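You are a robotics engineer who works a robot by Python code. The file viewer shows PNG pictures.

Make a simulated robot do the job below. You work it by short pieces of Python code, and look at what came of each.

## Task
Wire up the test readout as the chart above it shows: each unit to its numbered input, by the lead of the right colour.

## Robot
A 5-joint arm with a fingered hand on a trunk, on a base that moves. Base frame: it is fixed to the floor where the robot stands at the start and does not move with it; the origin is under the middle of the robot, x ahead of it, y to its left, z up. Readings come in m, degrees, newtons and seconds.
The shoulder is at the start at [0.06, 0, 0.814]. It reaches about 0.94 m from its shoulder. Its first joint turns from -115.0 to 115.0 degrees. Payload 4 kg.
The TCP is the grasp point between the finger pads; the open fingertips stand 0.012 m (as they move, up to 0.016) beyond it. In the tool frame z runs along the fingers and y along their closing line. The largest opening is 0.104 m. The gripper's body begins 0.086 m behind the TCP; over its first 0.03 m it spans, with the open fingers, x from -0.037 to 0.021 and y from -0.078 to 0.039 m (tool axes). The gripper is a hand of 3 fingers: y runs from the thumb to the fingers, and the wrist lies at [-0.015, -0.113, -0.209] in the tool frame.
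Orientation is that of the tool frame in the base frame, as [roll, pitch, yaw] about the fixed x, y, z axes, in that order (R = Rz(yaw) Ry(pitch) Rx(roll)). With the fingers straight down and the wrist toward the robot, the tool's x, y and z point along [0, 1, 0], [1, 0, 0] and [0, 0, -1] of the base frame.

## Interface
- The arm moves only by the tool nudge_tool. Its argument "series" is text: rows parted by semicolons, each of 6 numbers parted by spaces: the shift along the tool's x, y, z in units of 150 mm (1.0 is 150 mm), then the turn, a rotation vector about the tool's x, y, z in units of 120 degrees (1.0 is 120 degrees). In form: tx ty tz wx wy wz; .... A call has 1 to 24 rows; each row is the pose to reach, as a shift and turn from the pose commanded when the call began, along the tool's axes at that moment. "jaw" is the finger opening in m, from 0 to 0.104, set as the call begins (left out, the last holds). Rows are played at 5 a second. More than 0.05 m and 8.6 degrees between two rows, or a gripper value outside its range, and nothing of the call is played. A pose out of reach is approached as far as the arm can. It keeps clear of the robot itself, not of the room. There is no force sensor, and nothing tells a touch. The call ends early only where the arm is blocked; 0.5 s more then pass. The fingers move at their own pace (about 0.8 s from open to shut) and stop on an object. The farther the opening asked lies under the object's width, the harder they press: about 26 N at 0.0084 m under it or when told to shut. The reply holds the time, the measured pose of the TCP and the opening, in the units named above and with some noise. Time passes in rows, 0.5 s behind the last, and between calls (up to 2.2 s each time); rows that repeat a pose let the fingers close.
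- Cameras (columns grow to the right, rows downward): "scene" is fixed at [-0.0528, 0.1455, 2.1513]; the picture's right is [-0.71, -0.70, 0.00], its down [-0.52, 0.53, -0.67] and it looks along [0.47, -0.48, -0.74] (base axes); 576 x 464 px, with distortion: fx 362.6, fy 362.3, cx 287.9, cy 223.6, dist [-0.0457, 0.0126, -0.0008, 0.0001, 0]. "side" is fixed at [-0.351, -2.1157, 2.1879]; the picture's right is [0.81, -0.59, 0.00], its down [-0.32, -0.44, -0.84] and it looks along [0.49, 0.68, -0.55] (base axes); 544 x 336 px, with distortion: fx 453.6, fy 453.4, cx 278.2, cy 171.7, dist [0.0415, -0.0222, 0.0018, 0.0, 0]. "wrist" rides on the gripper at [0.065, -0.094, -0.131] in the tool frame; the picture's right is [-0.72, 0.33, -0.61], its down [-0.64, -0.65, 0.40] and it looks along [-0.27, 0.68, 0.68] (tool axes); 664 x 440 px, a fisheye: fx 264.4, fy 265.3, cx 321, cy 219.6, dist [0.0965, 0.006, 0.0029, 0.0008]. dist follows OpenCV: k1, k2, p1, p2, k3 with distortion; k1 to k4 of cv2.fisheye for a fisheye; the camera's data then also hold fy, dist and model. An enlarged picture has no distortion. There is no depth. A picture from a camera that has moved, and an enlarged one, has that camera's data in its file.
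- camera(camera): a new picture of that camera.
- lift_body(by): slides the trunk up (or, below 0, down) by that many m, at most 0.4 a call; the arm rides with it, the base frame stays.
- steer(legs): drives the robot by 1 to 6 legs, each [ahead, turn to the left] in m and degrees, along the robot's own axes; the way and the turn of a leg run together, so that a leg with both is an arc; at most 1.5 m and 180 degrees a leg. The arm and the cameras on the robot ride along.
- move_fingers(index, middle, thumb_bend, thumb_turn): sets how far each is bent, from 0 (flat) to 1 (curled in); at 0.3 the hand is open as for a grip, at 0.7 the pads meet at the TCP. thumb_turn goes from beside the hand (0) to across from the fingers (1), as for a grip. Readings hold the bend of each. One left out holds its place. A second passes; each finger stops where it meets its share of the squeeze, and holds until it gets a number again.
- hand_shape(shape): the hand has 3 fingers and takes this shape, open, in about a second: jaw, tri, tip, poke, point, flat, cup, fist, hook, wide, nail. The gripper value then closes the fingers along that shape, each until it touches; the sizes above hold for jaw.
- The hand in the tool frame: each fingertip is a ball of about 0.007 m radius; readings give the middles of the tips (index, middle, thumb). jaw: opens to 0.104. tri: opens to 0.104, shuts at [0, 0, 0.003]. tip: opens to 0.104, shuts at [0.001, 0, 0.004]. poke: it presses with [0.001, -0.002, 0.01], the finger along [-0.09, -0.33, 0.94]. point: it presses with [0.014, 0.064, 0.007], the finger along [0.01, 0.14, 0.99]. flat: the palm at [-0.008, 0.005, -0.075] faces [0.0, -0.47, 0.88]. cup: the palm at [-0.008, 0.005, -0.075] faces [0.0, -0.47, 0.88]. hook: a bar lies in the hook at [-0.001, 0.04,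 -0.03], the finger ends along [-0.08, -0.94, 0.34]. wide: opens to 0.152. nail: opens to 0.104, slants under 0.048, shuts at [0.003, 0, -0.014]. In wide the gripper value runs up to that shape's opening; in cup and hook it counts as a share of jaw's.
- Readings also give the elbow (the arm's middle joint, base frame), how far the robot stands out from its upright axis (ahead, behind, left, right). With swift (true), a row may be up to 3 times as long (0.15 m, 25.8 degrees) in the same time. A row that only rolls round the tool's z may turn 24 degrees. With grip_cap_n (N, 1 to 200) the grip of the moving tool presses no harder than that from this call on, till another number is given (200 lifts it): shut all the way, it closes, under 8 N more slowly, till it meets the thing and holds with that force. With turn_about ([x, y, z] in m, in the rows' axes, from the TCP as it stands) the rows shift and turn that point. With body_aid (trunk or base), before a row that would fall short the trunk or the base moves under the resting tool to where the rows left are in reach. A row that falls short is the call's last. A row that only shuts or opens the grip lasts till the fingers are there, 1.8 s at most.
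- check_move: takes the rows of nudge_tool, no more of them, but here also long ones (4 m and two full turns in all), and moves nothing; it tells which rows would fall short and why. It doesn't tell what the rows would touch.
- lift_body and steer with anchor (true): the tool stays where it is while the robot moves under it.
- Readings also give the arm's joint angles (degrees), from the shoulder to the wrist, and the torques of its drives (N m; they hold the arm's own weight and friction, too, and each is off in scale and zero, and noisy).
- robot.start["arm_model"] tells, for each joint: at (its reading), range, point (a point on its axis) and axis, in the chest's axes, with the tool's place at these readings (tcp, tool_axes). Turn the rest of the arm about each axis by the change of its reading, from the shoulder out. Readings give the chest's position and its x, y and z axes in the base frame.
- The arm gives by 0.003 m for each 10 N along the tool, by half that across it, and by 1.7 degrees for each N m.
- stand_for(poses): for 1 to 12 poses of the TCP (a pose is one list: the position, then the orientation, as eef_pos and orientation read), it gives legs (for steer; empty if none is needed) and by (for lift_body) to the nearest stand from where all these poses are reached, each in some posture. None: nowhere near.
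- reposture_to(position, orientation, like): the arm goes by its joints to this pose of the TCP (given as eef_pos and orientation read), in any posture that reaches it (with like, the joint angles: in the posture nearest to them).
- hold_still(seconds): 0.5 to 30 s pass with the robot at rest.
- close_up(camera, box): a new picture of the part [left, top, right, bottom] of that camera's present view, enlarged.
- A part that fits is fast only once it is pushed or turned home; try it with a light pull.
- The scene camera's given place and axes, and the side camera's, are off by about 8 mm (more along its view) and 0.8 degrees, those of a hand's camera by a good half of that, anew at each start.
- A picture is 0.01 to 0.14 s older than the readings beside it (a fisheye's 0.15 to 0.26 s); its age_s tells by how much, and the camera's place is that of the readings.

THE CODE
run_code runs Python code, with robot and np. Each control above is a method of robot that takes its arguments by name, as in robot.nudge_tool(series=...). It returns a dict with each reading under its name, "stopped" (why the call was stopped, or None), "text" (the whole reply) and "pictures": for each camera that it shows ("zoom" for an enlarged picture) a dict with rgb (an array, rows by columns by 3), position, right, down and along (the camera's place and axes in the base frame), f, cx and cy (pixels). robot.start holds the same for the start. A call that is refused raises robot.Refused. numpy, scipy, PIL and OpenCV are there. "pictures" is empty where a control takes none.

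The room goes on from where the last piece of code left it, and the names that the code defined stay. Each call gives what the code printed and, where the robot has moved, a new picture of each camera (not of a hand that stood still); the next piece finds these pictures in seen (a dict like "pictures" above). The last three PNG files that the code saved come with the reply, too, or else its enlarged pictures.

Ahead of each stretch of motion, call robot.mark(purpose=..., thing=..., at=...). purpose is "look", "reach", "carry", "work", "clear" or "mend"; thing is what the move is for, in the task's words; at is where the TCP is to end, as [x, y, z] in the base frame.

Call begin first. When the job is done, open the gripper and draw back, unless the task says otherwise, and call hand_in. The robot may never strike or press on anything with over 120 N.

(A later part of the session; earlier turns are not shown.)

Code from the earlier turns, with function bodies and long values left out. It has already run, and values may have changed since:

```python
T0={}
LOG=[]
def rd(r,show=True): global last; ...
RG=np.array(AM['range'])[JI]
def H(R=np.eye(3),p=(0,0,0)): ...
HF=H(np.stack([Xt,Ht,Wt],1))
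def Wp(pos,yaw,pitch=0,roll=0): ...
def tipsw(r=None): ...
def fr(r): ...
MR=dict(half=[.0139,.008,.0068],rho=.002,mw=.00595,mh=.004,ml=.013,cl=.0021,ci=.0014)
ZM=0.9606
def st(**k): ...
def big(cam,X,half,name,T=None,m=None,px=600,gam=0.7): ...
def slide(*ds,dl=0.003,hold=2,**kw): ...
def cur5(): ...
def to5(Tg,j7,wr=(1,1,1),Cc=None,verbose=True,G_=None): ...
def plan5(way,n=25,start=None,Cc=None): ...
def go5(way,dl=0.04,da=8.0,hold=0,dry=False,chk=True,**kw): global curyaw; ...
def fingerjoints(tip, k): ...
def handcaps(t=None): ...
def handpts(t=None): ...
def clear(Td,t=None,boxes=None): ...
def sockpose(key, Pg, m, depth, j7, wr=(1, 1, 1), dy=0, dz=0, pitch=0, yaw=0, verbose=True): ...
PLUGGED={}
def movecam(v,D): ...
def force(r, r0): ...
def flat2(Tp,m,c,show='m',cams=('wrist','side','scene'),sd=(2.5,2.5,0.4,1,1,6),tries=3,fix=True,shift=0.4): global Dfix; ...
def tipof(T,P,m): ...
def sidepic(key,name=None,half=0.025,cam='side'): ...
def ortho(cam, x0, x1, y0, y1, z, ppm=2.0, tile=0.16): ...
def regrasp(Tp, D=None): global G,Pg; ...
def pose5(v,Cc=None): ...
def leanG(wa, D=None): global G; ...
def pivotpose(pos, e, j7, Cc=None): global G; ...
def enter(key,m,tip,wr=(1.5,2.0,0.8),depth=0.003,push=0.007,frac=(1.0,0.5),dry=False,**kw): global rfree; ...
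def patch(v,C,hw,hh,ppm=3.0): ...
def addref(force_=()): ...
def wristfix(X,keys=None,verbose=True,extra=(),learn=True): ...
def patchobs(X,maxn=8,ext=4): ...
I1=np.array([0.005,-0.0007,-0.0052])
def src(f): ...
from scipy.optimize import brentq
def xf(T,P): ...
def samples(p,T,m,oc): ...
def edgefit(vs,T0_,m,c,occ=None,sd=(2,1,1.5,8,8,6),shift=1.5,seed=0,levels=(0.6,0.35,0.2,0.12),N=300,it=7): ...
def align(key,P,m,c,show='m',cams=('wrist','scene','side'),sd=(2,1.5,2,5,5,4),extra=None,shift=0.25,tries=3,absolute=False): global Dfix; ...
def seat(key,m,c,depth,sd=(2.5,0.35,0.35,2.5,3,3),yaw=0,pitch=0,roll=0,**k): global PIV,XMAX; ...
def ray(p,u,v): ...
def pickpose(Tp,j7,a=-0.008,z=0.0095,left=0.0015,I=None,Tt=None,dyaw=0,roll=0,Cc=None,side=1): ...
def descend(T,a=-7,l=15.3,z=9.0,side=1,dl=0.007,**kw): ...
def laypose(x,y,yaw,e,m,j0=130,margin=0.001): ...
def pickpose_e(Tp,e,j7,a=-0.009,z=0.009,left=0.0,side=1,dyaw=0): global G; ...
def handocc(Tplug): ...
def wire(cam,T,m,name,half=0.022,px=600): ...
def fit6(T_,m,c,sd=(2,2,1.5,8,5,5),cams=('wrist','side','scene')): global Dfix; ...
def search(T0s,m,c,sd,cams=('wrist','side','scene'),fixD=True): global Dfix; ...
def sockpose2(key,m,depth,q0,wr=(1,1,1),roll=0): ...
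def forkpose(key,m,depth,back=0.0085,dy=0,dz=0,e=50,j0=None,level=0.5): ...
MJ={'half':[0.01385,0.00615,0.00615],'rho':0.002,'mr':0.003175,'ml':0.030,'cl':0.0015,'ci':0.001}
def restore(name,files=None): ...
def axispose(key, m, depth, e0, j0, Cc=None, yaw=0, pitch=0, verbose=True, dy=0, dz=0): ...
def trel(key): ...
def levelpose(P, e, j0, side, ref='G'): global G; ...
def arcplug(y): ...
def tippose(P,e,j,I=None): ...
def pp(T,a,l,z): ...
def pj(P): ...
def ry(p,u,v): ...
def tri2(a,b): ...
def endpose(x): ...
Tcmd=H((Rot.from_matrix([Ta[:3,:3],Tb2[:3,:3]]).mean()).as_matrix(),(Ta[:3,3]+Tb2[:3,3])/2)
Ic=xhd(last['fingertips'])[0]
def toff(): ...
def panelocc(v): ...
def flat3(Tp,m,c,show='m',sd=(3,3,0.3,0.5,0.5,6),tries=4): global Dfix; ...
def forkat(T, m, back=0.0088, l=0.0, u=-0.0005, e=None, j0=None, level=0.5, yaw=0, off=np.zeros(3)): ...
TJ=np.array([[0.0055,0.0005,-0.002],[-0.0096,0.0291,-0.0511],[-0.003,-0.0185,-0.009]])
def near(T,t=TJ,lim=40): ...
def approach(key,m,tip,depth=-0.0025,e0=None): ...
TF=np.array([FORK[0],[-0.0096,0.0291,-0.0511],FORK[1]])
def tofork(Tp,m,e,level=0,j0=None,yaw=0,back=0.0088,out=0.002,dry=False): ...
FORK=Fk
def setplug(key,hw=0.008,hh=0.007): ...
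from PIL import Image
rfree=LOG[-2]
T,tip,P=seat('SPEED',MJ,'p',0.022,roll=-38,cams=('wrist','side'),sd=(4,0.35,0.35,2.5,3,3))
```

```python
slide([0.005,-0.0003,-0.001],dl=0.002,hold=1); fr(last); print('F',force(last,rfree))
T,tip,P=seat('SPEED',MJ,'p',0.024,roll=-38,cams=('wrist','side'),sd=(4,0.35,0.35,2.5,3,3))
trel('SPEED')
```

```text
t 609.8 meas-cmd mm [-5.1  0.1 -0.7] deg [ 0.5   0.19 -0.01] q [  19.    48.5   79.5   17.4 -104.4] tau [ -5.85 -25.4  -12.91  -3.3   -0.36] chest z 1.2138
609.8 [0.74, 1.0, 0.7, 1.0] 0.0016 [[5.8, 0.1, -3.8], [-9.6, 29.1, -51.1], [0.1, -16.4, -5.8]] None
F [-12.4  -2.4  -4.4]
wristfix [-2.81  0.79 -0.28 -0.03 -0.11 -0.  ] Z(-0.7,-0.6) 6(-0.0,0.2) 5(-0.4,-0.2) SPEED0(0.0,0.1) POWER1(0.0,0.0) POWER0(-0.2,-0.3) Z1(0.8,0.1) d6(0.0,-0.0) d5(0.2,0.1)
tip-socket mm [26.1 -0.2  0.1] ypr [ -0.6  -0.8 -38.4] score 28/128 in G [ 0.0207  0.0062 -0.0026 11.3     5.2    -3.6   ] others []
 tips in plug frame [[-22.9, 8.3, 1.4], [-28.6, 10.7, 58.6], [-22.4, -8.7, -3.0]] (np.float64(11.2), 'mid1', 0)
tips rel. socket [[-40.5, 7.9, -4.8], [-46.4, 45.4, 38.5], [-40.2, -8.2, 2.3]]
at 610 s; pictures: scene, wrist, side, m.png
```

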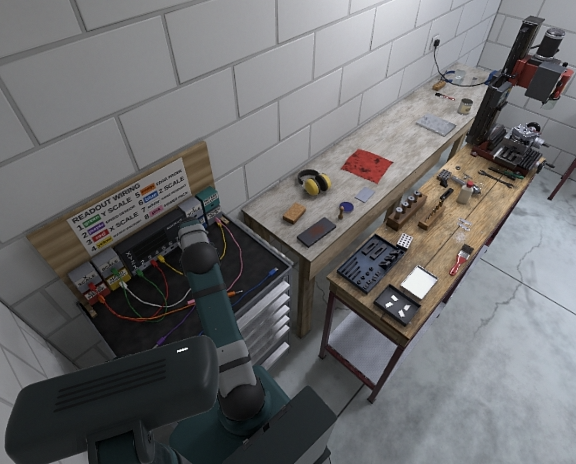

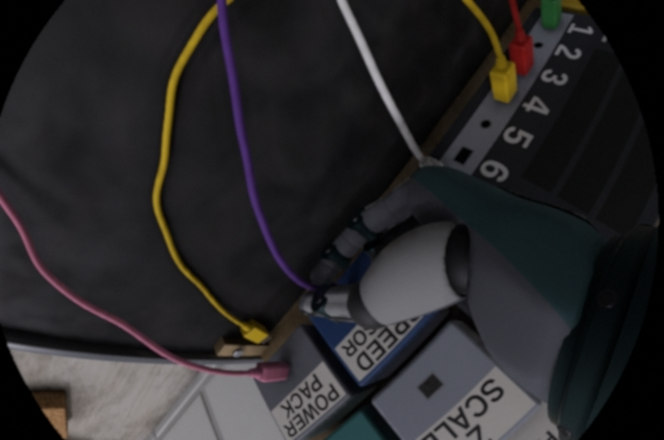

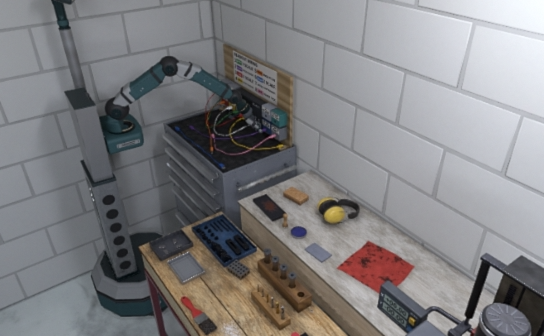

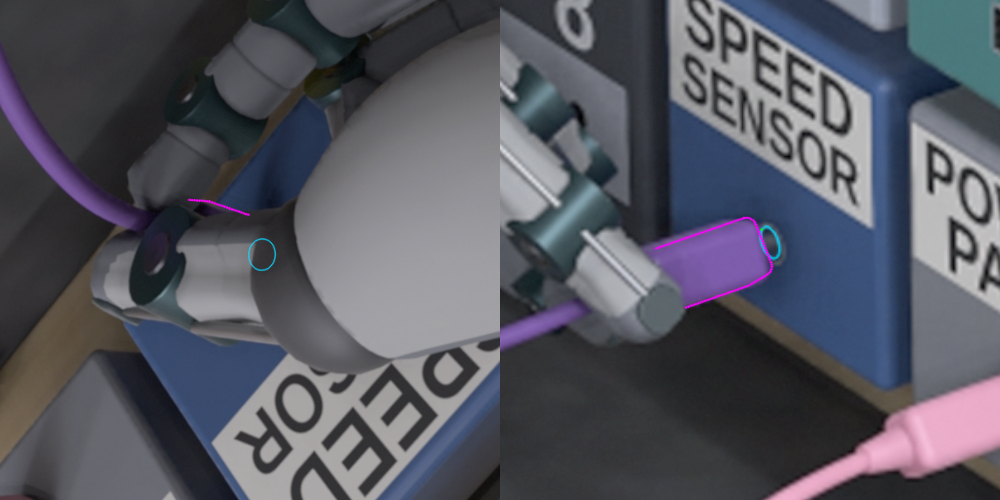

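```python
slide([0.006,0,0],dl=0.002,hold=1); fr(last); print('F',force(last,rfree))
T,tip,P=seat('SPEED',MJ,'p',0.029,roll=-38,cams=('wrist','side'),sd=(3,0.35,0.35,2.5,3,3))
trel('SPEED'); q=big('side',T0['SPEED']+[-0.012,0,0],0.025,'b1')
```

```text
t 610.7 meas-cmd mm [-7.   1.3 -1.1] deg [0.59 0.28 0.05] q [  18.9   49.3   78.1   18.2 -104.3] tau [ -6.64 -27.12 -14.1   -4.19  -0.51] chest z 1.2138
610.7 [0.74, 1.0, 0.7, 1.0] 0.0014 [[5.8, 0.1, -3.8], [-9.6, 29.1, -51.1], [0.1, -16.4, -5.8]] None
F [-16.4  -1.6  -4.9]
wristfix [-1.37  0.36  0.21 -0.02 -0.18 -0.05] Z(-0.3,-0.2) 6(0.1,0.3) 5(-0.5,-0.2) SPEED0(-0.0,0.1) POWER1(0.0,-0.0) POWER0(-0.2,-0.3) Z1(0.8,0.1) d6(-0.0,0.0) d5(0.1,0.1)
tip-socket mm [30.2 -0.2  0.2] ypr [ -0.6  -1.  -38.4] score 25/129 in G [ 0.0194  0.0053 -0.0031 11.2     4.9    -3.7   ] others []
 tips in plug frame [[-21.4, 8.8, 2.1], [-27.0, 11.1, 59.4], [-20.9, -8.2, -2.3]] (np.float64(7.1), 'mid1', 0)
tips rel. socket [[-35.0, 8.7, -4.7], [-40.9, 46.1, 38.6], [-34.7, -7.4, 2.4]]
at 611 s; pictures: scene, wrist, side, m.png, b1.png
```

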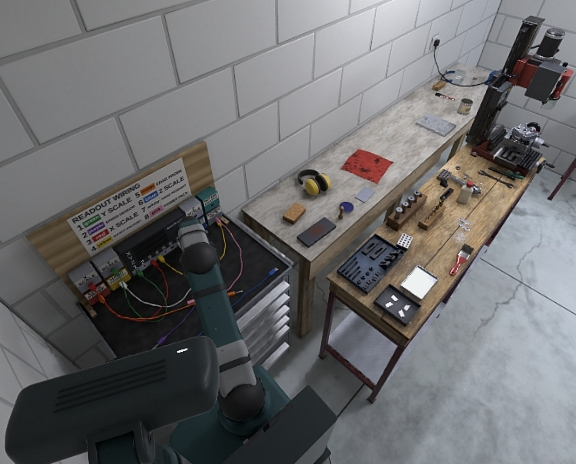

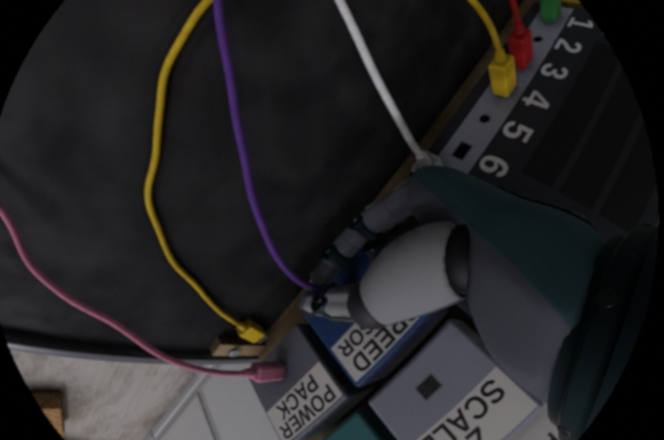

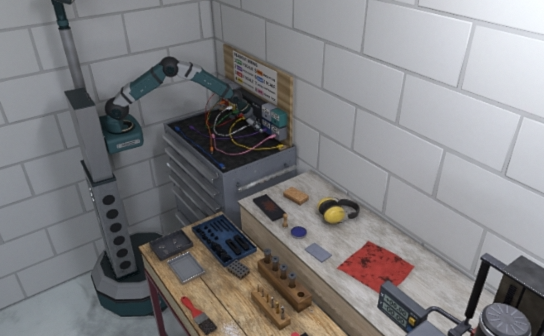

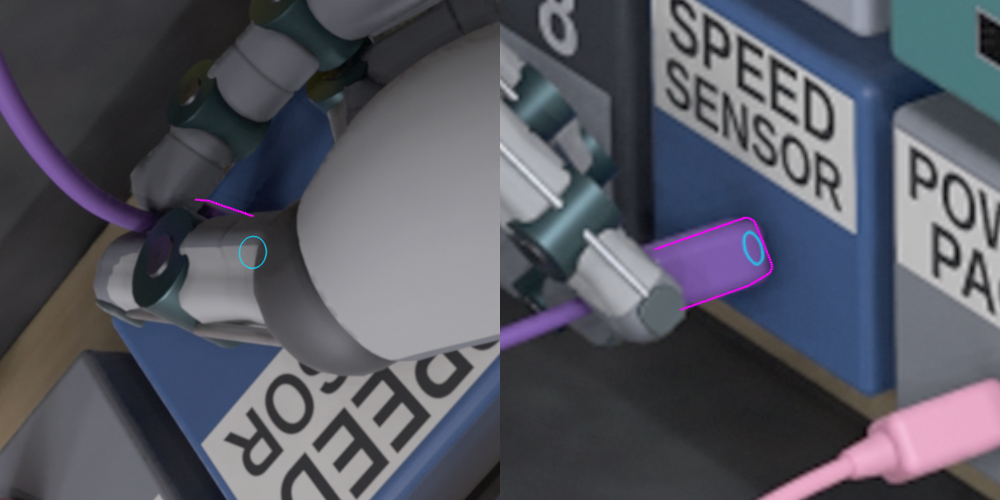

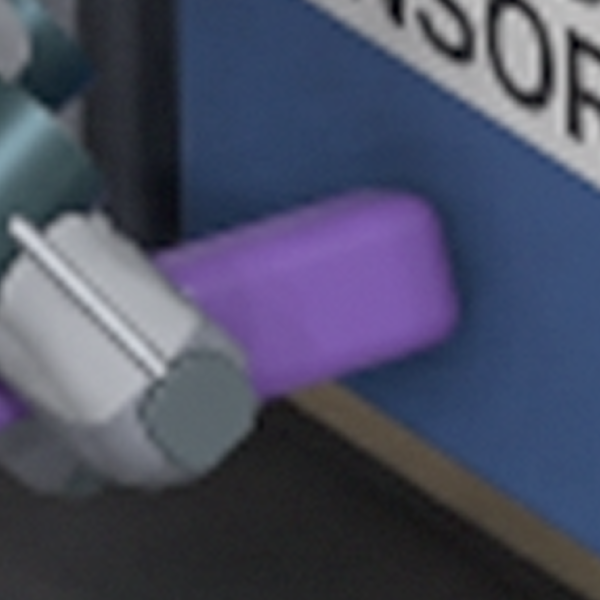

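```python
slide([-0.014,0,0],dl=0.0035,hold=1); fr(last); print('F',force(last,rfree))
T,tip,P=seat('SPEED',MJ,'p',0.029,roll=-38,cams=('wrist','side'),sd=(3,0.35,0.35,2.5,3,3))
trel('SPEED')
o=ortho('side',0.5,0.95,-0.48,0.22,ZM+0.005,1.6); Image.fromarray(o).save('o2.png')
o=ortho('scene',0.5,0.95,-0.48,0.22,ZM+0.005,1.6); Image.fromarray(o).save('o.png')
```

```text
t 612.2 meas-cmd mm [-0.   0.7  1.3] deg [ 0.13 -0.07  0.07] q [  19.2   47.5   81.1   16.4 -104.7] tau [  0.34 -20.8   -6.47  -0.48   0.05] chest z 1.2148
612.2 [0.75, 1.0, 0.64, 1.0] 0.0 [[5.8, -1.1, -6.5], [-9.6, 29.1, -51.1], [-0.9, -14.7, -7.1]] None
F [ 1.9 -0.  -0.7]
wristfix [-0.72 -2.13 -0.6  -0.21 -0.01 -0.07] Z(-0.4,0.1) 6(0.1,0.0) 5(-0.5,-0.1) Z1(0.2,-0.1) d6(-0.0,0.1) d5(0.2,0.1)
tip-socket mm [29.7  0.4 -0.4] ypr [  1.6   0.8 -39. ] score 32/151 in G [ 0.0247  0.0087 -0.0033 14.1     5.3    -3.4   ] others []
 tips in plug frame [[-28.6, 6.1, 3.1], [-32.5, 10.6, 58.8], [-26.7, -8.5, -0.6]] (np.float64(14.2), 'mid1', 0)
tips rel. socket [[-43.0, 5.0, -0.8], [-47.4, 43.5, 39.7], [-40.5, -8.6, 5.4]]
at 612 s; pictures: scene, wrist, side, m.png, o2.png, o.png
```

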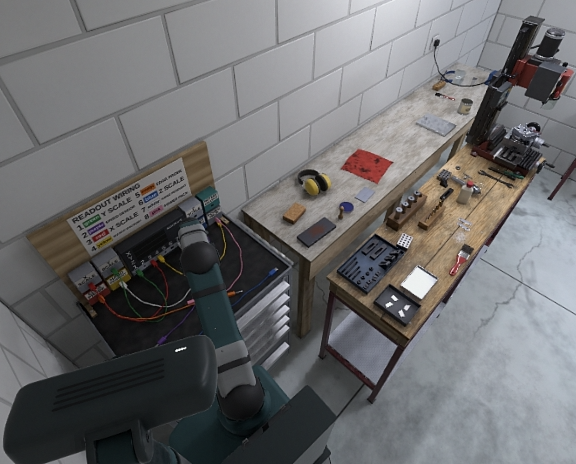

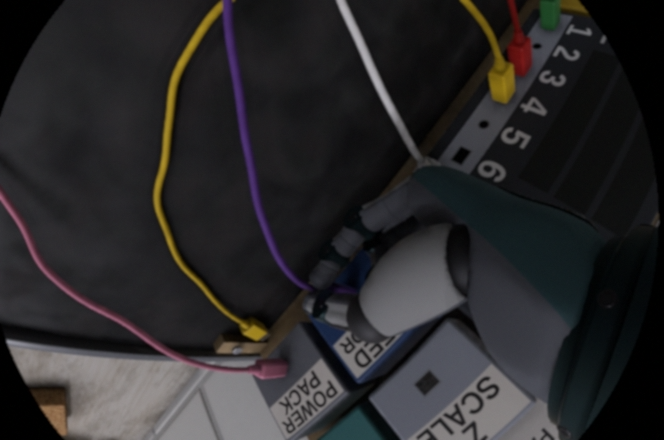

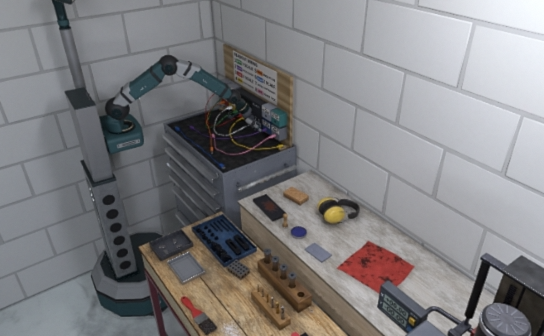

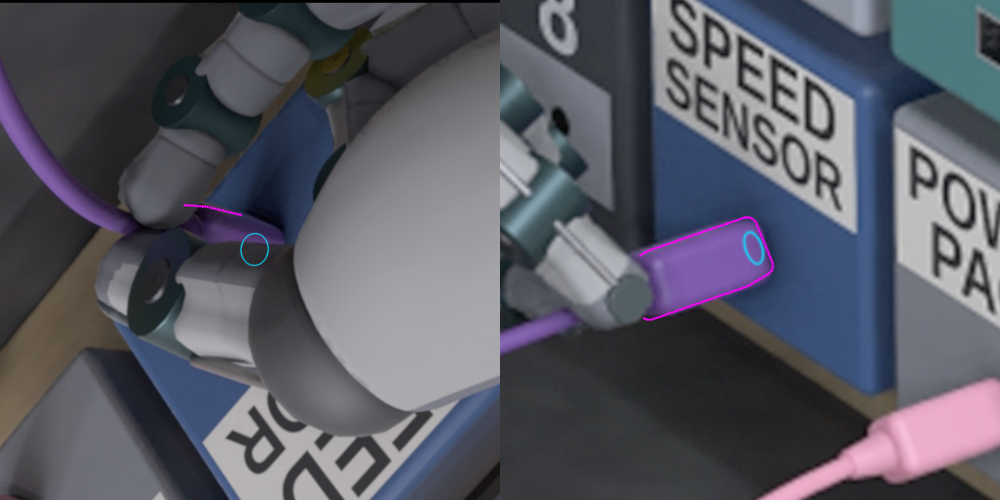

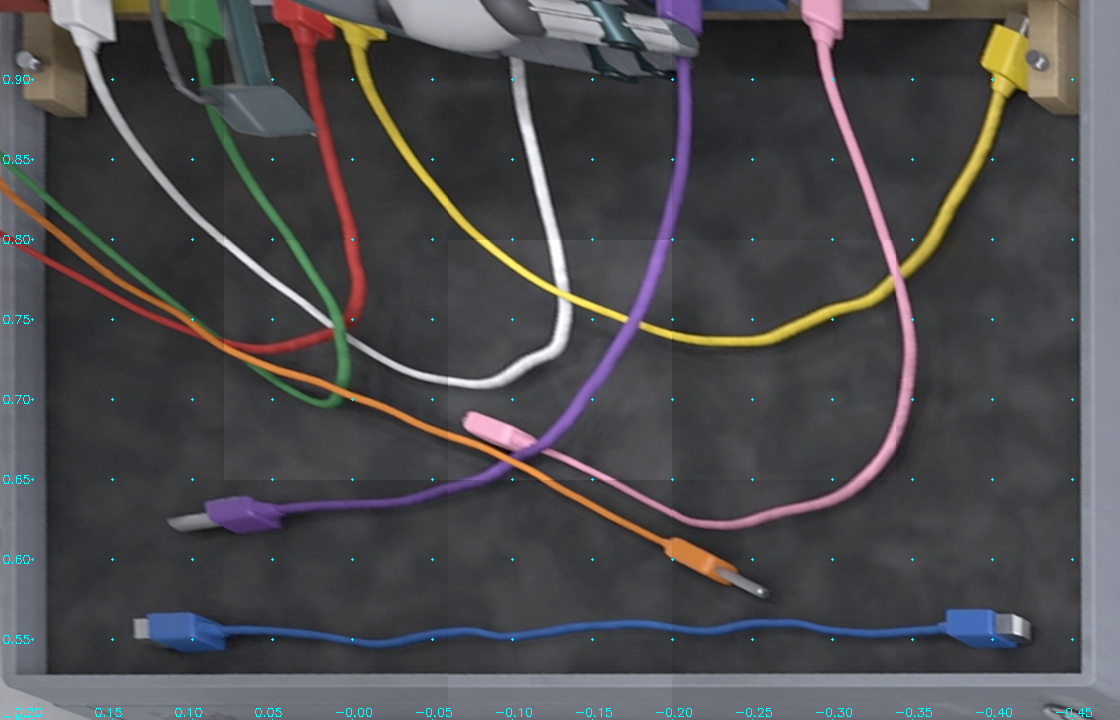

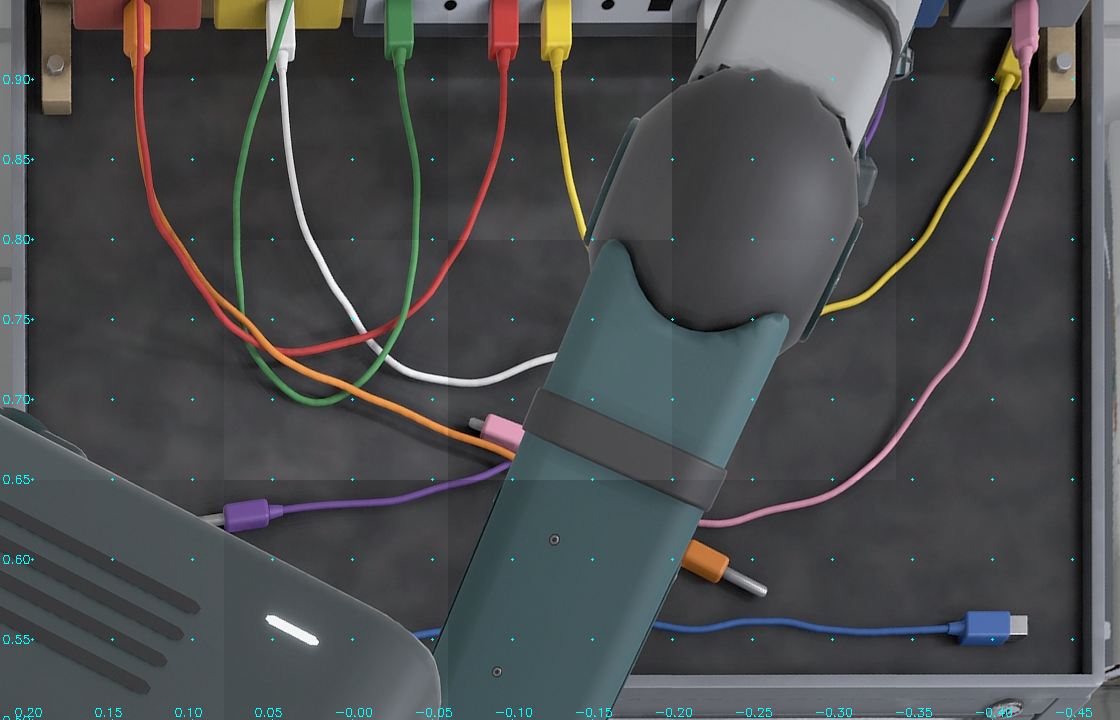

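```python
PLUGGED.append(('p','SPEED')) if isinstance(PLUGGED,list) else PLUGGED.update({'SPEED':'p'}); print(PLUGGED)
setplug('SPEED',0.008,0.008)
robot.mark(purpose='clear',thing='purple lead at the speed sensor',at=[float(x) for x in Tcmd[:3,3]+[-0.04,0.01,0.06]])
st(index=0.70,thumb_bend=0.52)
print(RG, Ic, last.keys())
print({k:last[k] for k in last if 'stand' in k or 'base' in k or 'out' in k})
o=ortho('scene',0.72,0.94,-0.47,-0.25,ZM+0.003,4); Image.fromarray(o).save('o.png')
o=ortho('side',0.72,0.94,-0.47,-0.25,ZM+0.003,4); Image.fromarray(o).save('o2.png')
```

```text
{'4': 'y', '3': 'r', '1': 'g', 'HAND': 'w', 'Y': 'g', 'EDGE': 'o', 'X': 'r', '7': 'w', 'POWER': 'k', 'SPEED': 'p'}
613.5 [0.71, 1.0, 0.58, 1.0] 0.0231 [[7.1, 2.4, 4.2], [-9.6, 29.1, -51.1], [-3.1, -27.0, -17.1]] None
    [ -0.63 -20.95  -6.7   -0.61   0.05]
[[-112.  112.]
 [ -18.  155.]
 [   2.  147.]
 [-115.  115.]
 [-172.  172.]] [ 0.0052 -0.0015 -0.005 ] dict_keys(['stopped', 'text', 'time_s', 'eef_pos', 'orientation', 'finger_gap', 'shape', 'bend', 'fingertips', 'joint angles', 'joint torques', 'elbow', 'trunk travel left (down, up)', 'robot x, y, heading', 'stands out', 'chest position', 'chest axes', 'pictures'])
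{'stands out': [0.735, 0.286, 0.326, 0.326]}
at 614 s; pictures: scene, wrist, side, o.png, o2.png
```

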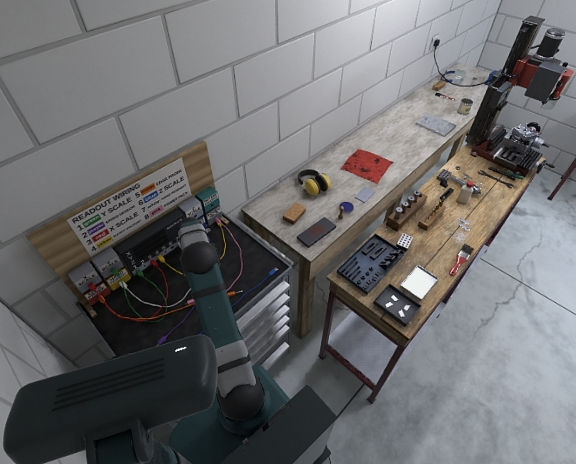

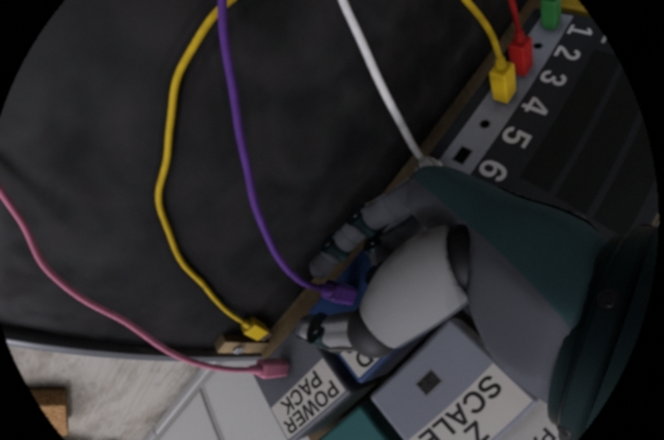

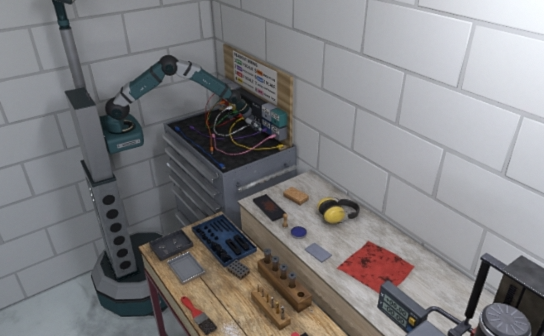

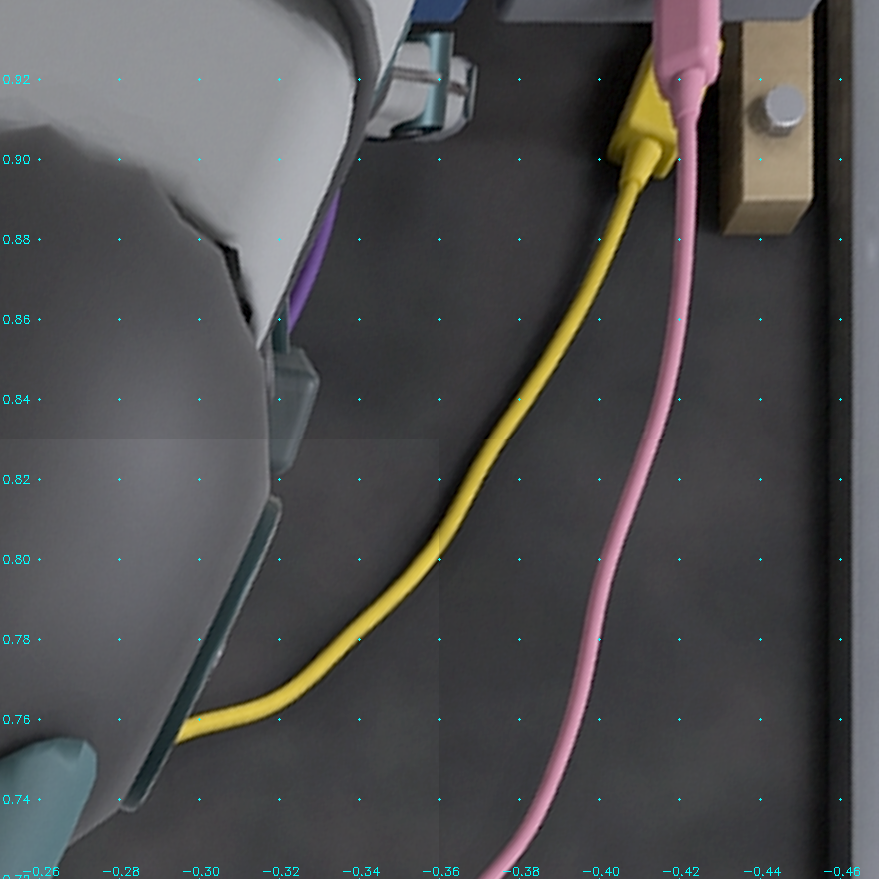

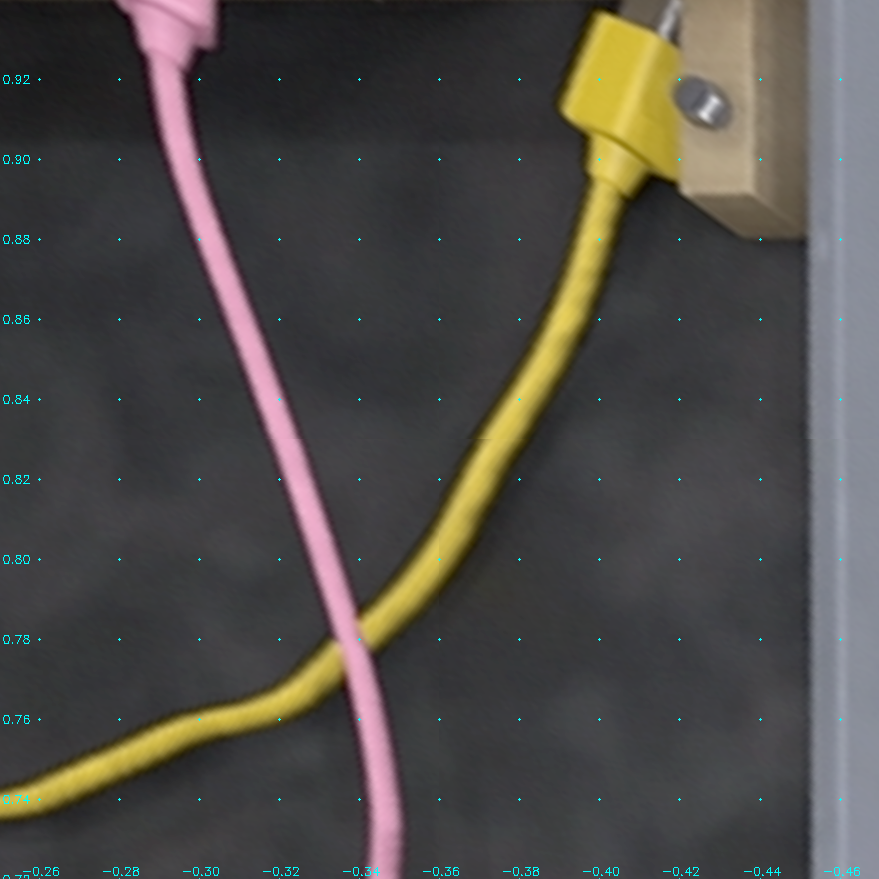

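```python
THP=np.array([[-0.0033,-0.0317,-0.0209],[-0.0031,-0.027,-0.0171],[-0.002,-0.0195,-0.0095],[-0.0006,-0.0136,-0.006],[0.0005,-0.0122,-0.0052]])
G=HF@H(p=FORK.mean(0))
for e in (50,55,60):
    P=np.array([0.825,-0.372,ZM+0.0078])
    j=brentq(lambda j:np.diff(xf(pose5([*P,e,j])@HF,FORK)[:,2])[0],30,120); T=pose5([*P,e,j])
    print(e,round(j,1),np.round((xf(T@HF,np.r_[[I1,FORK[0]],THP])-[*P[:2],ZM])*1000,1).tolist(),near(T,TF,40))
    W=handcaps(TF); print({k:np.round(xf(T@HF,np.array(W[k][:2])),3).tolist() for k in ('idx2','idx1','mid1','mid2','palm','thumb1')})
```

```text
50 96.1 [[-2.6, -5.8, 9.9], [-2.5, -7.2, 7.8], [5.2, 27.9, 18.7], [4.2, 22.8, 15.6], [3.8, 13.7, 10.0], [2.5, 7.2, 7.8], [2.5, 5.2, 7.8]] {'mat': (-6.7, 'mid1'), 'rimR': (33.5, 'idx1')}
{'idx2': [[0.814, -0.392, 0.967], [0.794, -0.407, 0.97]], 'idx1': [[0.794, -0.407, 0.97], [0.756, -0.418, 0.996]], 'mid1': [[0.786, -0.395, 0.962], [0.746, -0.407, 0.984]], 'mid2': [[0.785, -0.373, 0.982], [0.786, -0.395, 0.962]], 'palm': [[0.747, -0.401, 1.005], [0.716, -0.353, 1.062]], 'thumb1': [[0.789, -0.365, 1.007], [0.772, -0.367, 1.021]]}
55 93.3 [[-2.2, -5.9, 9.9], [-2.2, -7.3, 7.8], [5.2, 27.8, 19.1], [4.0, 22.8, 15.9], [3.5, 13.8, 10.1], [2.2, 7.3, 7.8], [2.3, 5.3, 7.7]] {'mat': (-4.0, 'mid1'), 'rimR': (32.2, 'idx1')}
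{'idx2': [[0.814, -0.393, 0.967], [0.796, -0.409, 0.972]], 'idx1': [[0.796, -0.409, 0.972], [0.761, -0.421, 1.0]], 'mid1': [[0.787, -0.397, 0.965], [0.749, -0.411, 0.989]], 'mid2': [[0.787, -0.375, 0.985], [0.787, -0.397, 0.965]], 'palm': [[0.751, -0.405, 1.011], [0.724, -0.36, 1.072]], 'thumb1': [[0.792, -0.367, 1.01], [0.777, -0.371, 1.026]]}
60 89.6 [[-1.7, -6.1, 10.0], [-1.8, -7.4, 7.8], [4.7, 27.8, 19.3], [3.6, 22.8, 16.1], [2.9, 13.9, 10.1], [1.8, 7.4, 7.8], [2.0, 5.5, 7.7]] {'mat': (-1.2, 'mid1'), 'rimR': (30.9, 'idx1')}
{'idx2': [[0.815, -0.393, 0.967], [0.798, -0.41, 0.974]], 'idx1': [[0.798, -0.41, 0.974], [0.766, -0.425, 1.005]], 'mid1': [[0.788, -0.399, 0.968], [0.753, -0.415, 0.995]], 'mid2': [[0.789, -0.377, 0.989], [0.788, -0.399, 0.968]], 'palm': [[0.757, -0.409, 1.016], [0.733, -0.368, 1.081]], 'thumb1': [[0.796, -0.37, 1.013], [0.783, -0.375, 1.03]]}
at 614 s; pictures: none, as the robot has not moved
```

```python
Icur=np.array([0.005,0.0027,0.0077]); G=HF@H(p=Icur)
tt=np.array([Icur,TJ[1],THP[1]])
for e,j in ((66,25),(70,25),(70,10),(74,25)):
    T=pose5([0.795,-0.328,ZM+0.0085,e,j]); W=handcaps(tt); print(e,j,near(T,tt,40),np.round(xf(T@HF,tt),3).tolist(),{k:np.round(xf(T@HF,np.array(W[k][:2])),3).tolist() for k in ('idx1','palm','thumb1','cam')})
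c5=cur5(); print(c5)
way=[c5+[-0.012,0.006,0.022,1,2],[0.80,-0.31,1.085,62,-60],[0.79,-0.328,1.07,68,5],[0.793,-0.33,1.02,70,22],[0.795,-0.33,ZM+0.02,70,22]]
Td=go5(way,dry=True)
```

```text
66 25 {'mat': (1.5, 'idxtip'), 'bootPOWER': (38.2, 'idx1')} [[0.795, -0.328, 0.969], [0.775, -0.344, 1.03], [0.767, -0.302, 0.979]] {'idx1': [[0.809, -0.358, 0.997], [0.809, -0.371, 1.041]], 'palm': [[0.793, -0.366, 1.054], [0.753, -0.335, 1.117]], 'thumb1': [[0.77, -0.314, 1.03], [0.773, -0.322, 1.051]], 'cam': [[0.791, -0.256, 1.132], [0.764, -0.288, 1.142]]}
70 25 {'mat': (1.5, 'idxtip'), 'bootPOWER': (33.1, 'idx1')} [[0.795, -0.328, 0.969], [0.778, -0.346, 1.03], [0.767, -0.303, 0.982]] {'idx1': [[0.81, -0.359, 0.995], [0.813, -0.374, 1.039]], 'palm': [[0.798, -0.369, 1.053], [0.762, -0.341, 1.119]], 'thumb1': [[0.774, -0.317, 1.032], [0.778, -0.325, 1.053]], 'cam': [[0.801, -0.262, 1.135], [0.774, -0.295, 1.145]]}
70 10 {'mat': (1.5, 'idxtip'), 'plugPOWER': (33.1, 'idx1'), 'bootPOWER': (27.2, 'idx1')} [[0.795, -0.328, 0.969], [0.786, -0.345, 1.032], [0.763, -0.309, 0.982]] {'idx1': [[0.819, -0.352, 0.996], [0.827, -0.362, 1.04]], 'palm': [[0.812, -0.36, 1.055], [0.773, -0.337, 1.121]], 'thumb1': [[0.774, -0.317, 1.032], [0.781, -0.323, 1.053]], 'cam': [[0.79, -0.25, 1.129], [0.773, -0.287, 1.143]]}
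74 25 {'mat': (1.5, 'idxtip'), 'plugPOWER': (37.6, 'palm'), 'bootPOWER': (28.4, 'idx1')} [[0.795, -0.328, 0.969], [0.782, -0.349, 1.031], [0.768, -0.303, 0.985]] {'idx1': [[0.812, -0.36, 0.992], [0.817, -0.377, 1.036]], 'palm': [[0.803, -0.372, 1.051], [0.771, -0.347, 1.12]], 'thumb1': [[0.777, -0.319, 1.034], [0.782, -0.328, 1.054]], 'cam': [[0.81, -0.269, 1.137], [0.784, -0.302, 1.147]]}
[   0.8593   -0.299     1.017    55.0184 -104.7651]
ok True worst mm 0.0 qmin [  19.   39.   72.   16. -105.] qmax [30. 53. 83. 42. 22.] end [  0.795   -0.33     0.9806  34.6     -7.4    161.3   ]
clear mm {'panel': (np.float64(14.2), 'mid1', 0), 'board': (np.float64(60.2), 'mid1', 0), 'mat': (np.float64(16.5), 'idxtip', 124), 'footR': (np.float64(85.1), 'idx1', 124), 'rimR': (np.float64(87.4), 'mid1', 124), 'plug4': (np.float64(84.6), 'palm', 0), 'plug7': (np.float64(14.1), 'idx1', 0), 'plugPOWER': (np.float64(41.6), 'idx1', 124), 'boot7': (np.float64(11.5), 'idx1', 0), 'boot4': (np.float64(88.2), 'palm', 0), 'plug3': (np.float64(114.0), 'palm', 0), 'boot3': (np.float64(117.8), 'palm', 0), 'plug1': (np.float64(174.2), 'palm', 1), 'boot1': (np.float64(178.2), 'palm', 2), 'bootPOWER': (np.float64(33.0), 'idx1', 124), 'plugSPEED': (np.float64(2.0), 'idxtip', 0), 'bootSPEED': (np.float64(-0.9), 'idxtip', 1)}
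at 614 s; pictures: none, as the robot has not moved
```

```python
way=[c5+[-0.012,0.011,0.014,1,2],[0.815,-0.298,1.075,60,-80],[0.795,-0.33,1.065,68,-25],[0.795,-0.334,1.02,70,-8],[0.797,-0.334,ZM+0.018,70,-5]]
robot.mark(purpose='reach',thing='yellow lead (its cable, to draw the plug out from under the power pack)',at=[float(x) for x in pose5(way[-1])[:3,3]])
go5(way,dl=0.03,da=8); fr(last)
D=wristfix(np.array([0.8,-0.33,0.97])); Dfix=D; print(np.round(xf(D,tipsw()),4).tolist())
q=big('side',np.array([0.78,-0.33,0.975]),0.08,'b1')
```

```text
clear mm {'panel': (np.float64(14.2), 'mid1', 0), 'board': (np.float64(60.2), 'mid1', 0), 'mat': (np.float64(14.1), 'idxtip', 124), 'footR': (np.float64(83.1), 'mid1', 124), 'rimR': (np.float64(92.3), 'mid1', 124), 'plug4': (np.float64(82.5), 'palm', 3), 'plug7': (np.float64(14.1), 'idx1', 0), 'plugPOWER': (np.float64(29.3), 'mid1', 124), 'boot7': (np.float64(11.5), 'idx1', 0), 'boot4': (np.float64(85.5), 'palm', 3), 'plug3': (np.float64(110.4), 'palm', 4), 'boot3': (np.float64(113.7), 'palm', 4), 'plug1': (np.float64(168.9), 'palm', 4), 'boot1': (np.float64(172.6), 'palm', 4), 'bootPOWER': (np.float64(23.8), 'mid1', 124), 'plugSPEED': (np.float64(2.0), 'idxtip', 0), 'bootSPEED': (np.float64(1.4), 'idxtip', 1)}
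t 617.4 meas-cmd mm [1.9 1.1 1.2] deg [0.12 0.21 0.01] q [28.6 55.3 66.8 38.  -5. ] tau [ -0.55 -22.78  -6.84  -0.44   0.01] chest z 1.2147
617.4 [0.69, 1.0, 0.58, 1.0] 0.0241 [[5.4, 3.4, 7.2], [-9.6, 29.1, -51.1], [-3.5, -26.0, -16.1]] None
wristfix [-1.07  0.4   0.29  0.23 -0.05 -0.02] 8(0.1,0.0) ROT(-0.5,0.1) SPEED0(0.4,-0.2) POWER1(0.7,-0.0) SPEED1(-0.1,-0.1) sr(-0.7,0.0) POWER0(0.6,0.3)
[[0.7984, -0.3324, 0.9808], [0.7961, -0.3463, 1.0447], [0.7632, -0.3227, 0.9931]]
at 617 s; pictures: scene, wrist, side, b1.png
```

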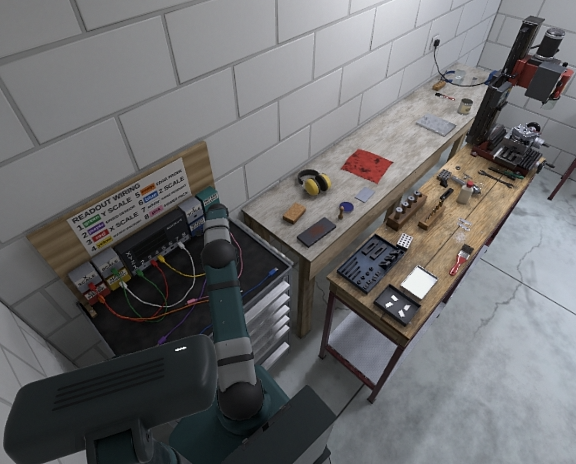

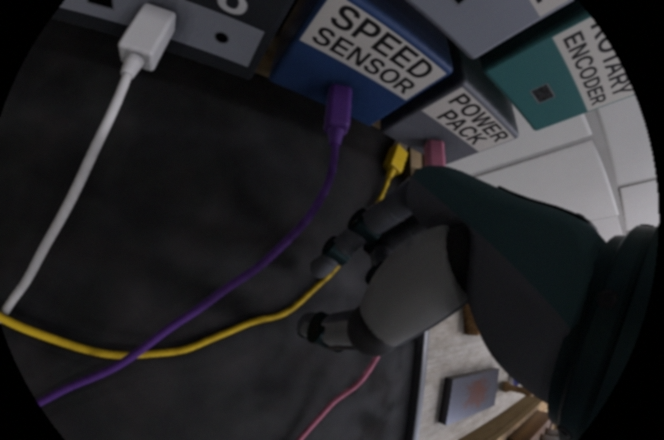

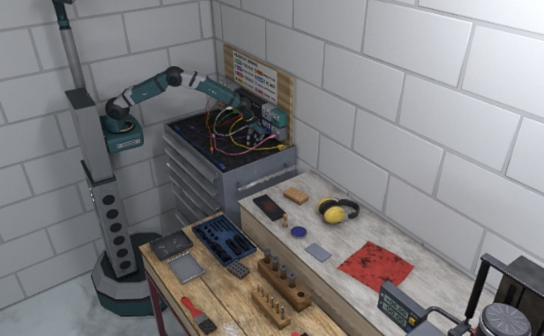

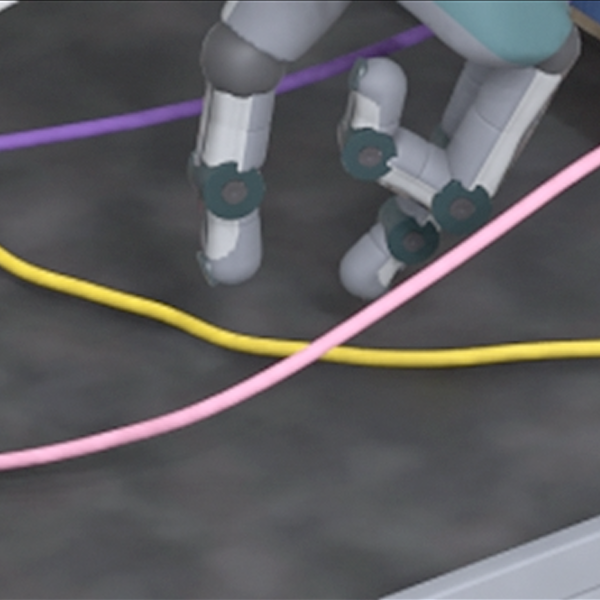

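```python
z=ZM+0.0065
way=[[0.792,-0.333,z+0.001,70,-5],[0.775,-0.331,z,70,-4],[0.72,-0.318,z,70,0],[0.672,-0.293,z,70,4]]
robot.mark(purpose='work',thing='yellow lead: draw its free plug out',at=[float(x) for x in pose5(way[-1])[:3,3]])
go5(way,dl=0.012,da=5,chk=False,hold=1); fr(last); print(np.round(tipsw(),4).tolist())
o=ortho('side',0.58,0.94,-0.47,-0.05,ZM+0.004,2.4); Image.fromarray(o).save('o2.png')
o=ortho('scene',0.58,0.94,-0.47,-0.05,ZM+0.004,2.4); Image.fromarray(o).save('o.png')
```

```text
clear mm {'panel': (np.float64(41.5), 'palm', 0), 'board': (np.float64(87.5), 'palm', 0), 'mat': (np.float64(0.2), 'idxtip', 21), 'footR': (np.float64(81.5), 'mid1', 5), 'rimR': (np.float64(90.4), 'mid1', 7), 'plug4': (np.float64(162.0), 'cam', 7), 'plug7': (np.float64(113.5), 'cam', 7), 'plugPOWER': (np.float64(28.1), 'palm', 4), 'boot7': (np.float64(109.9), 'cam', 7), 'boot4': (np.float64(161.8), 'cam', 8), 'plug3': (np.float64(185.3), 'cam', 7), 'boot3': (np.float64(185.8), 'cam', 8), 'plug1': (np.float64(237.0), 'cam', 8), 'boot1': (np.float64(238.5), 'cam', 8), 'bootPOWER': (np.float64(22.6), 'mid1', 4), 'plugSPEED': (np.float64(35.0), 'palm', 5), 'bootSPEED': (np.float64(32.9), 'palm', 6)}
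t 620.6 meas-cmd mm [0.3 0.6 0.7] deg [-0.03  0.08  0.2 ] q [ 32.9  37.8 103.2  19.1   3.8] tau [ -0.15 -16.81  -5.99  -0.33   0.03] chest z 1.2147
620.6 [0.7, 1.0, 0.58, 1.0] 0.0235 [[5.4, 3.4, 7.2], [-9.6, 29.1, -51.1], [-3.5, -26.0, -16.1]] None
[[0.6729, -0.2924, 0.9685], [0.6653, -0.3076, 1.0317], [0.6401, -0.2757, 0.9802]]
at 621 s; pictures: scene, wrist, side, o2.png, o.png
```

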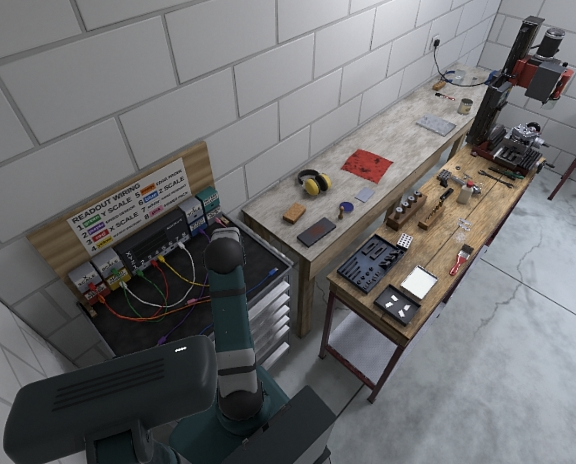

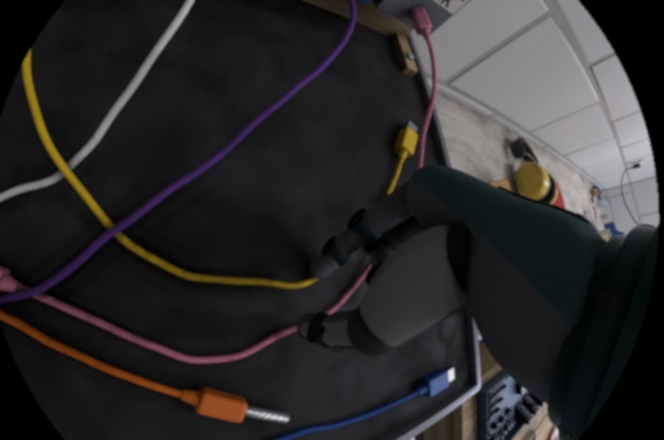

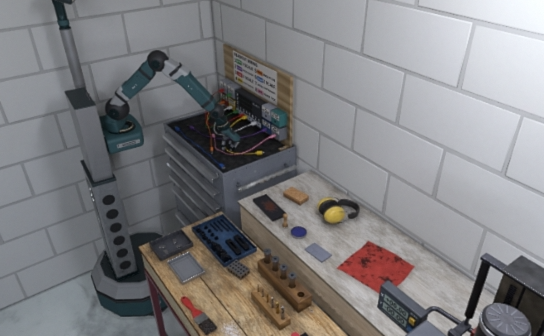

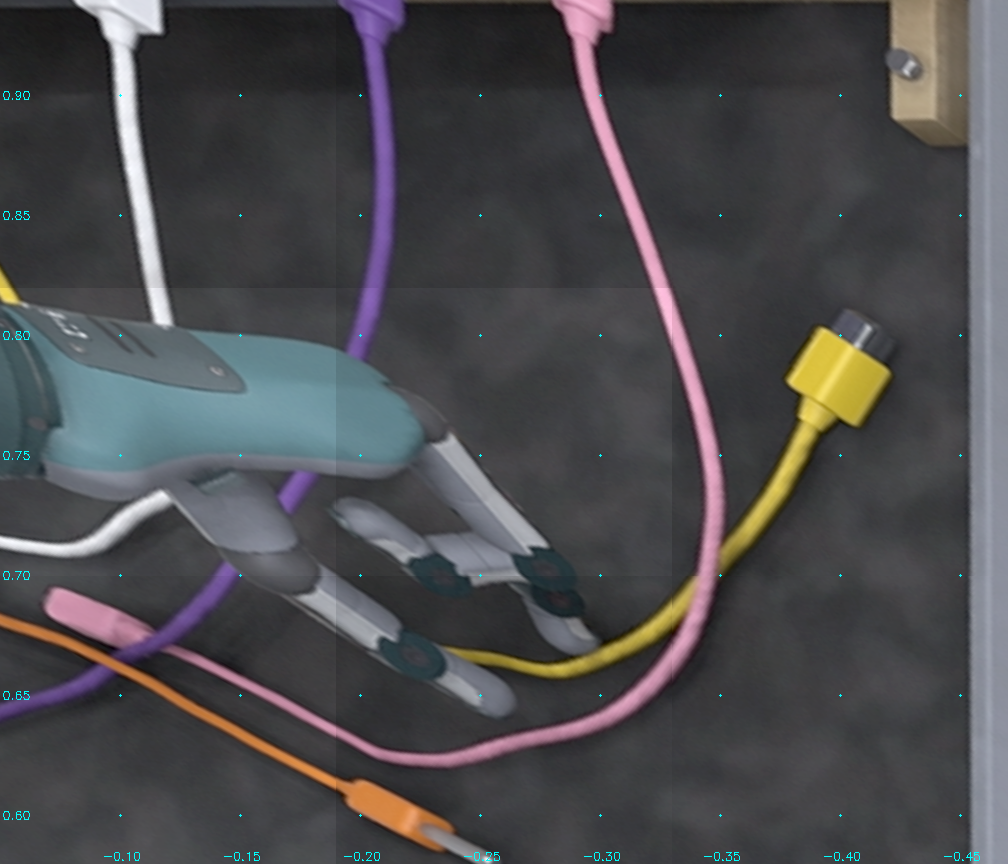

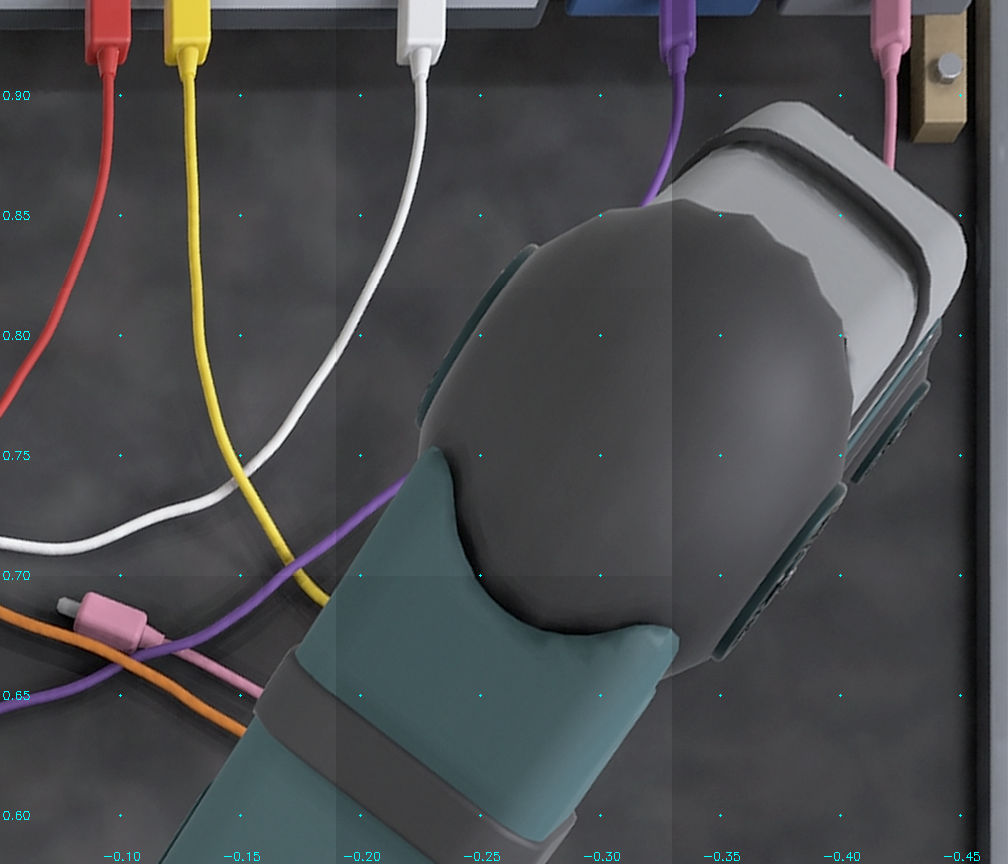

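```python
way=[[0.70,-0.305,ZM+0.016,70,0],[0.75,-0.33,ZM+0.024,70,-8],[0.772,-0.35,ZM+0.024,70,-10]]
robot.mark(purpose='reach',thing='yellow lead, free plug',at=[float(x) for x in pose5([0.77,-0.42,ZM+0.009,70,0])[:3,3]])
go5(way,dl=0.025,da=6,chk=False); fr(last)
Ty=flat2(Wp([0.781,-0.403,ZM+0.0068],-25),MR,'y',sd=(6,6,0.4,1,1,10),tries=5)
```

```text
clear mm {'panel': (np.float64(64.2), 'palm', 74), 'board': (np.float64(110.2), 'palm', 74), 'mat': (np.float64(0.2), 'idxtip', 0), 'footR': (np.float64(89.2), 'idx1', 74), 'rimR': (np.float64(81.1), 'mid1', 74), 'plug4': (np.float64(189.5), 'cam', 65), 'plug7': (np.float64(137.0), 'palm', 57), 'plugPOWER': (np.float64(44.6), 'idx1', 74), 'boot7': (np.float64(136.2), 'palm', 55), 'boot4': (np.float64(187.8), 'cam', 62), 'plug3': (np.float64(210.1), 'cam', 60), 'boot3': (np.float64(208.9), 'cam', 57), 'plug1': (np.float64(256.1), 'cam', 51), 'boot1': (np.float64(255.5), 'cam', 47), 'bootPOWER': (np.float64(37.7), 'idx1', 74), 'plugSPEED': (np.float64(62.1), 'palm', 74), 'bootSPEED': (np.float64(59.5), 'palm', 72)}
t 622.5 meas-cmd mm [-0.4  0.6  1.6] deg [-0.04  0.14  0.2 ] q [ 30.8  52.5  71.   36.5 -10.1] tau [ -0.65 -21.24  -7.03  -0.29   0.02] chest z 1.2147
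622.5 [0.7, 1.0, 0.58, 1.0] 0.0238 [[5.4, 3.4, 7.2], [-9.6, 29.1, -51.1], [-3.5, -26.0, -16.1]] None
wristfix [ 0.8   0.5  -0.89  0.22  0.02 -0.64] ROT(-0.2,0.1) POWER0(0.4,0.3) POWER1(0.3,-0.0) SPEED0(-0.2,-0.3)
plug [  0.7821  -0.4022   0.9667 -30.8      0.1     -0.1   ] score 220/588 [array([-0.2,  0.4]), array([0.7, 0.2])] []
 tips in plug frame [[-34.7, 41.5, 19.5], [-69.6, 30.8, 32.0]] above mat [25.6 38.2] true-cmd [0.9 1.1 0.9]
at 622 s; pictures: scene, wrist, side, m.png
```

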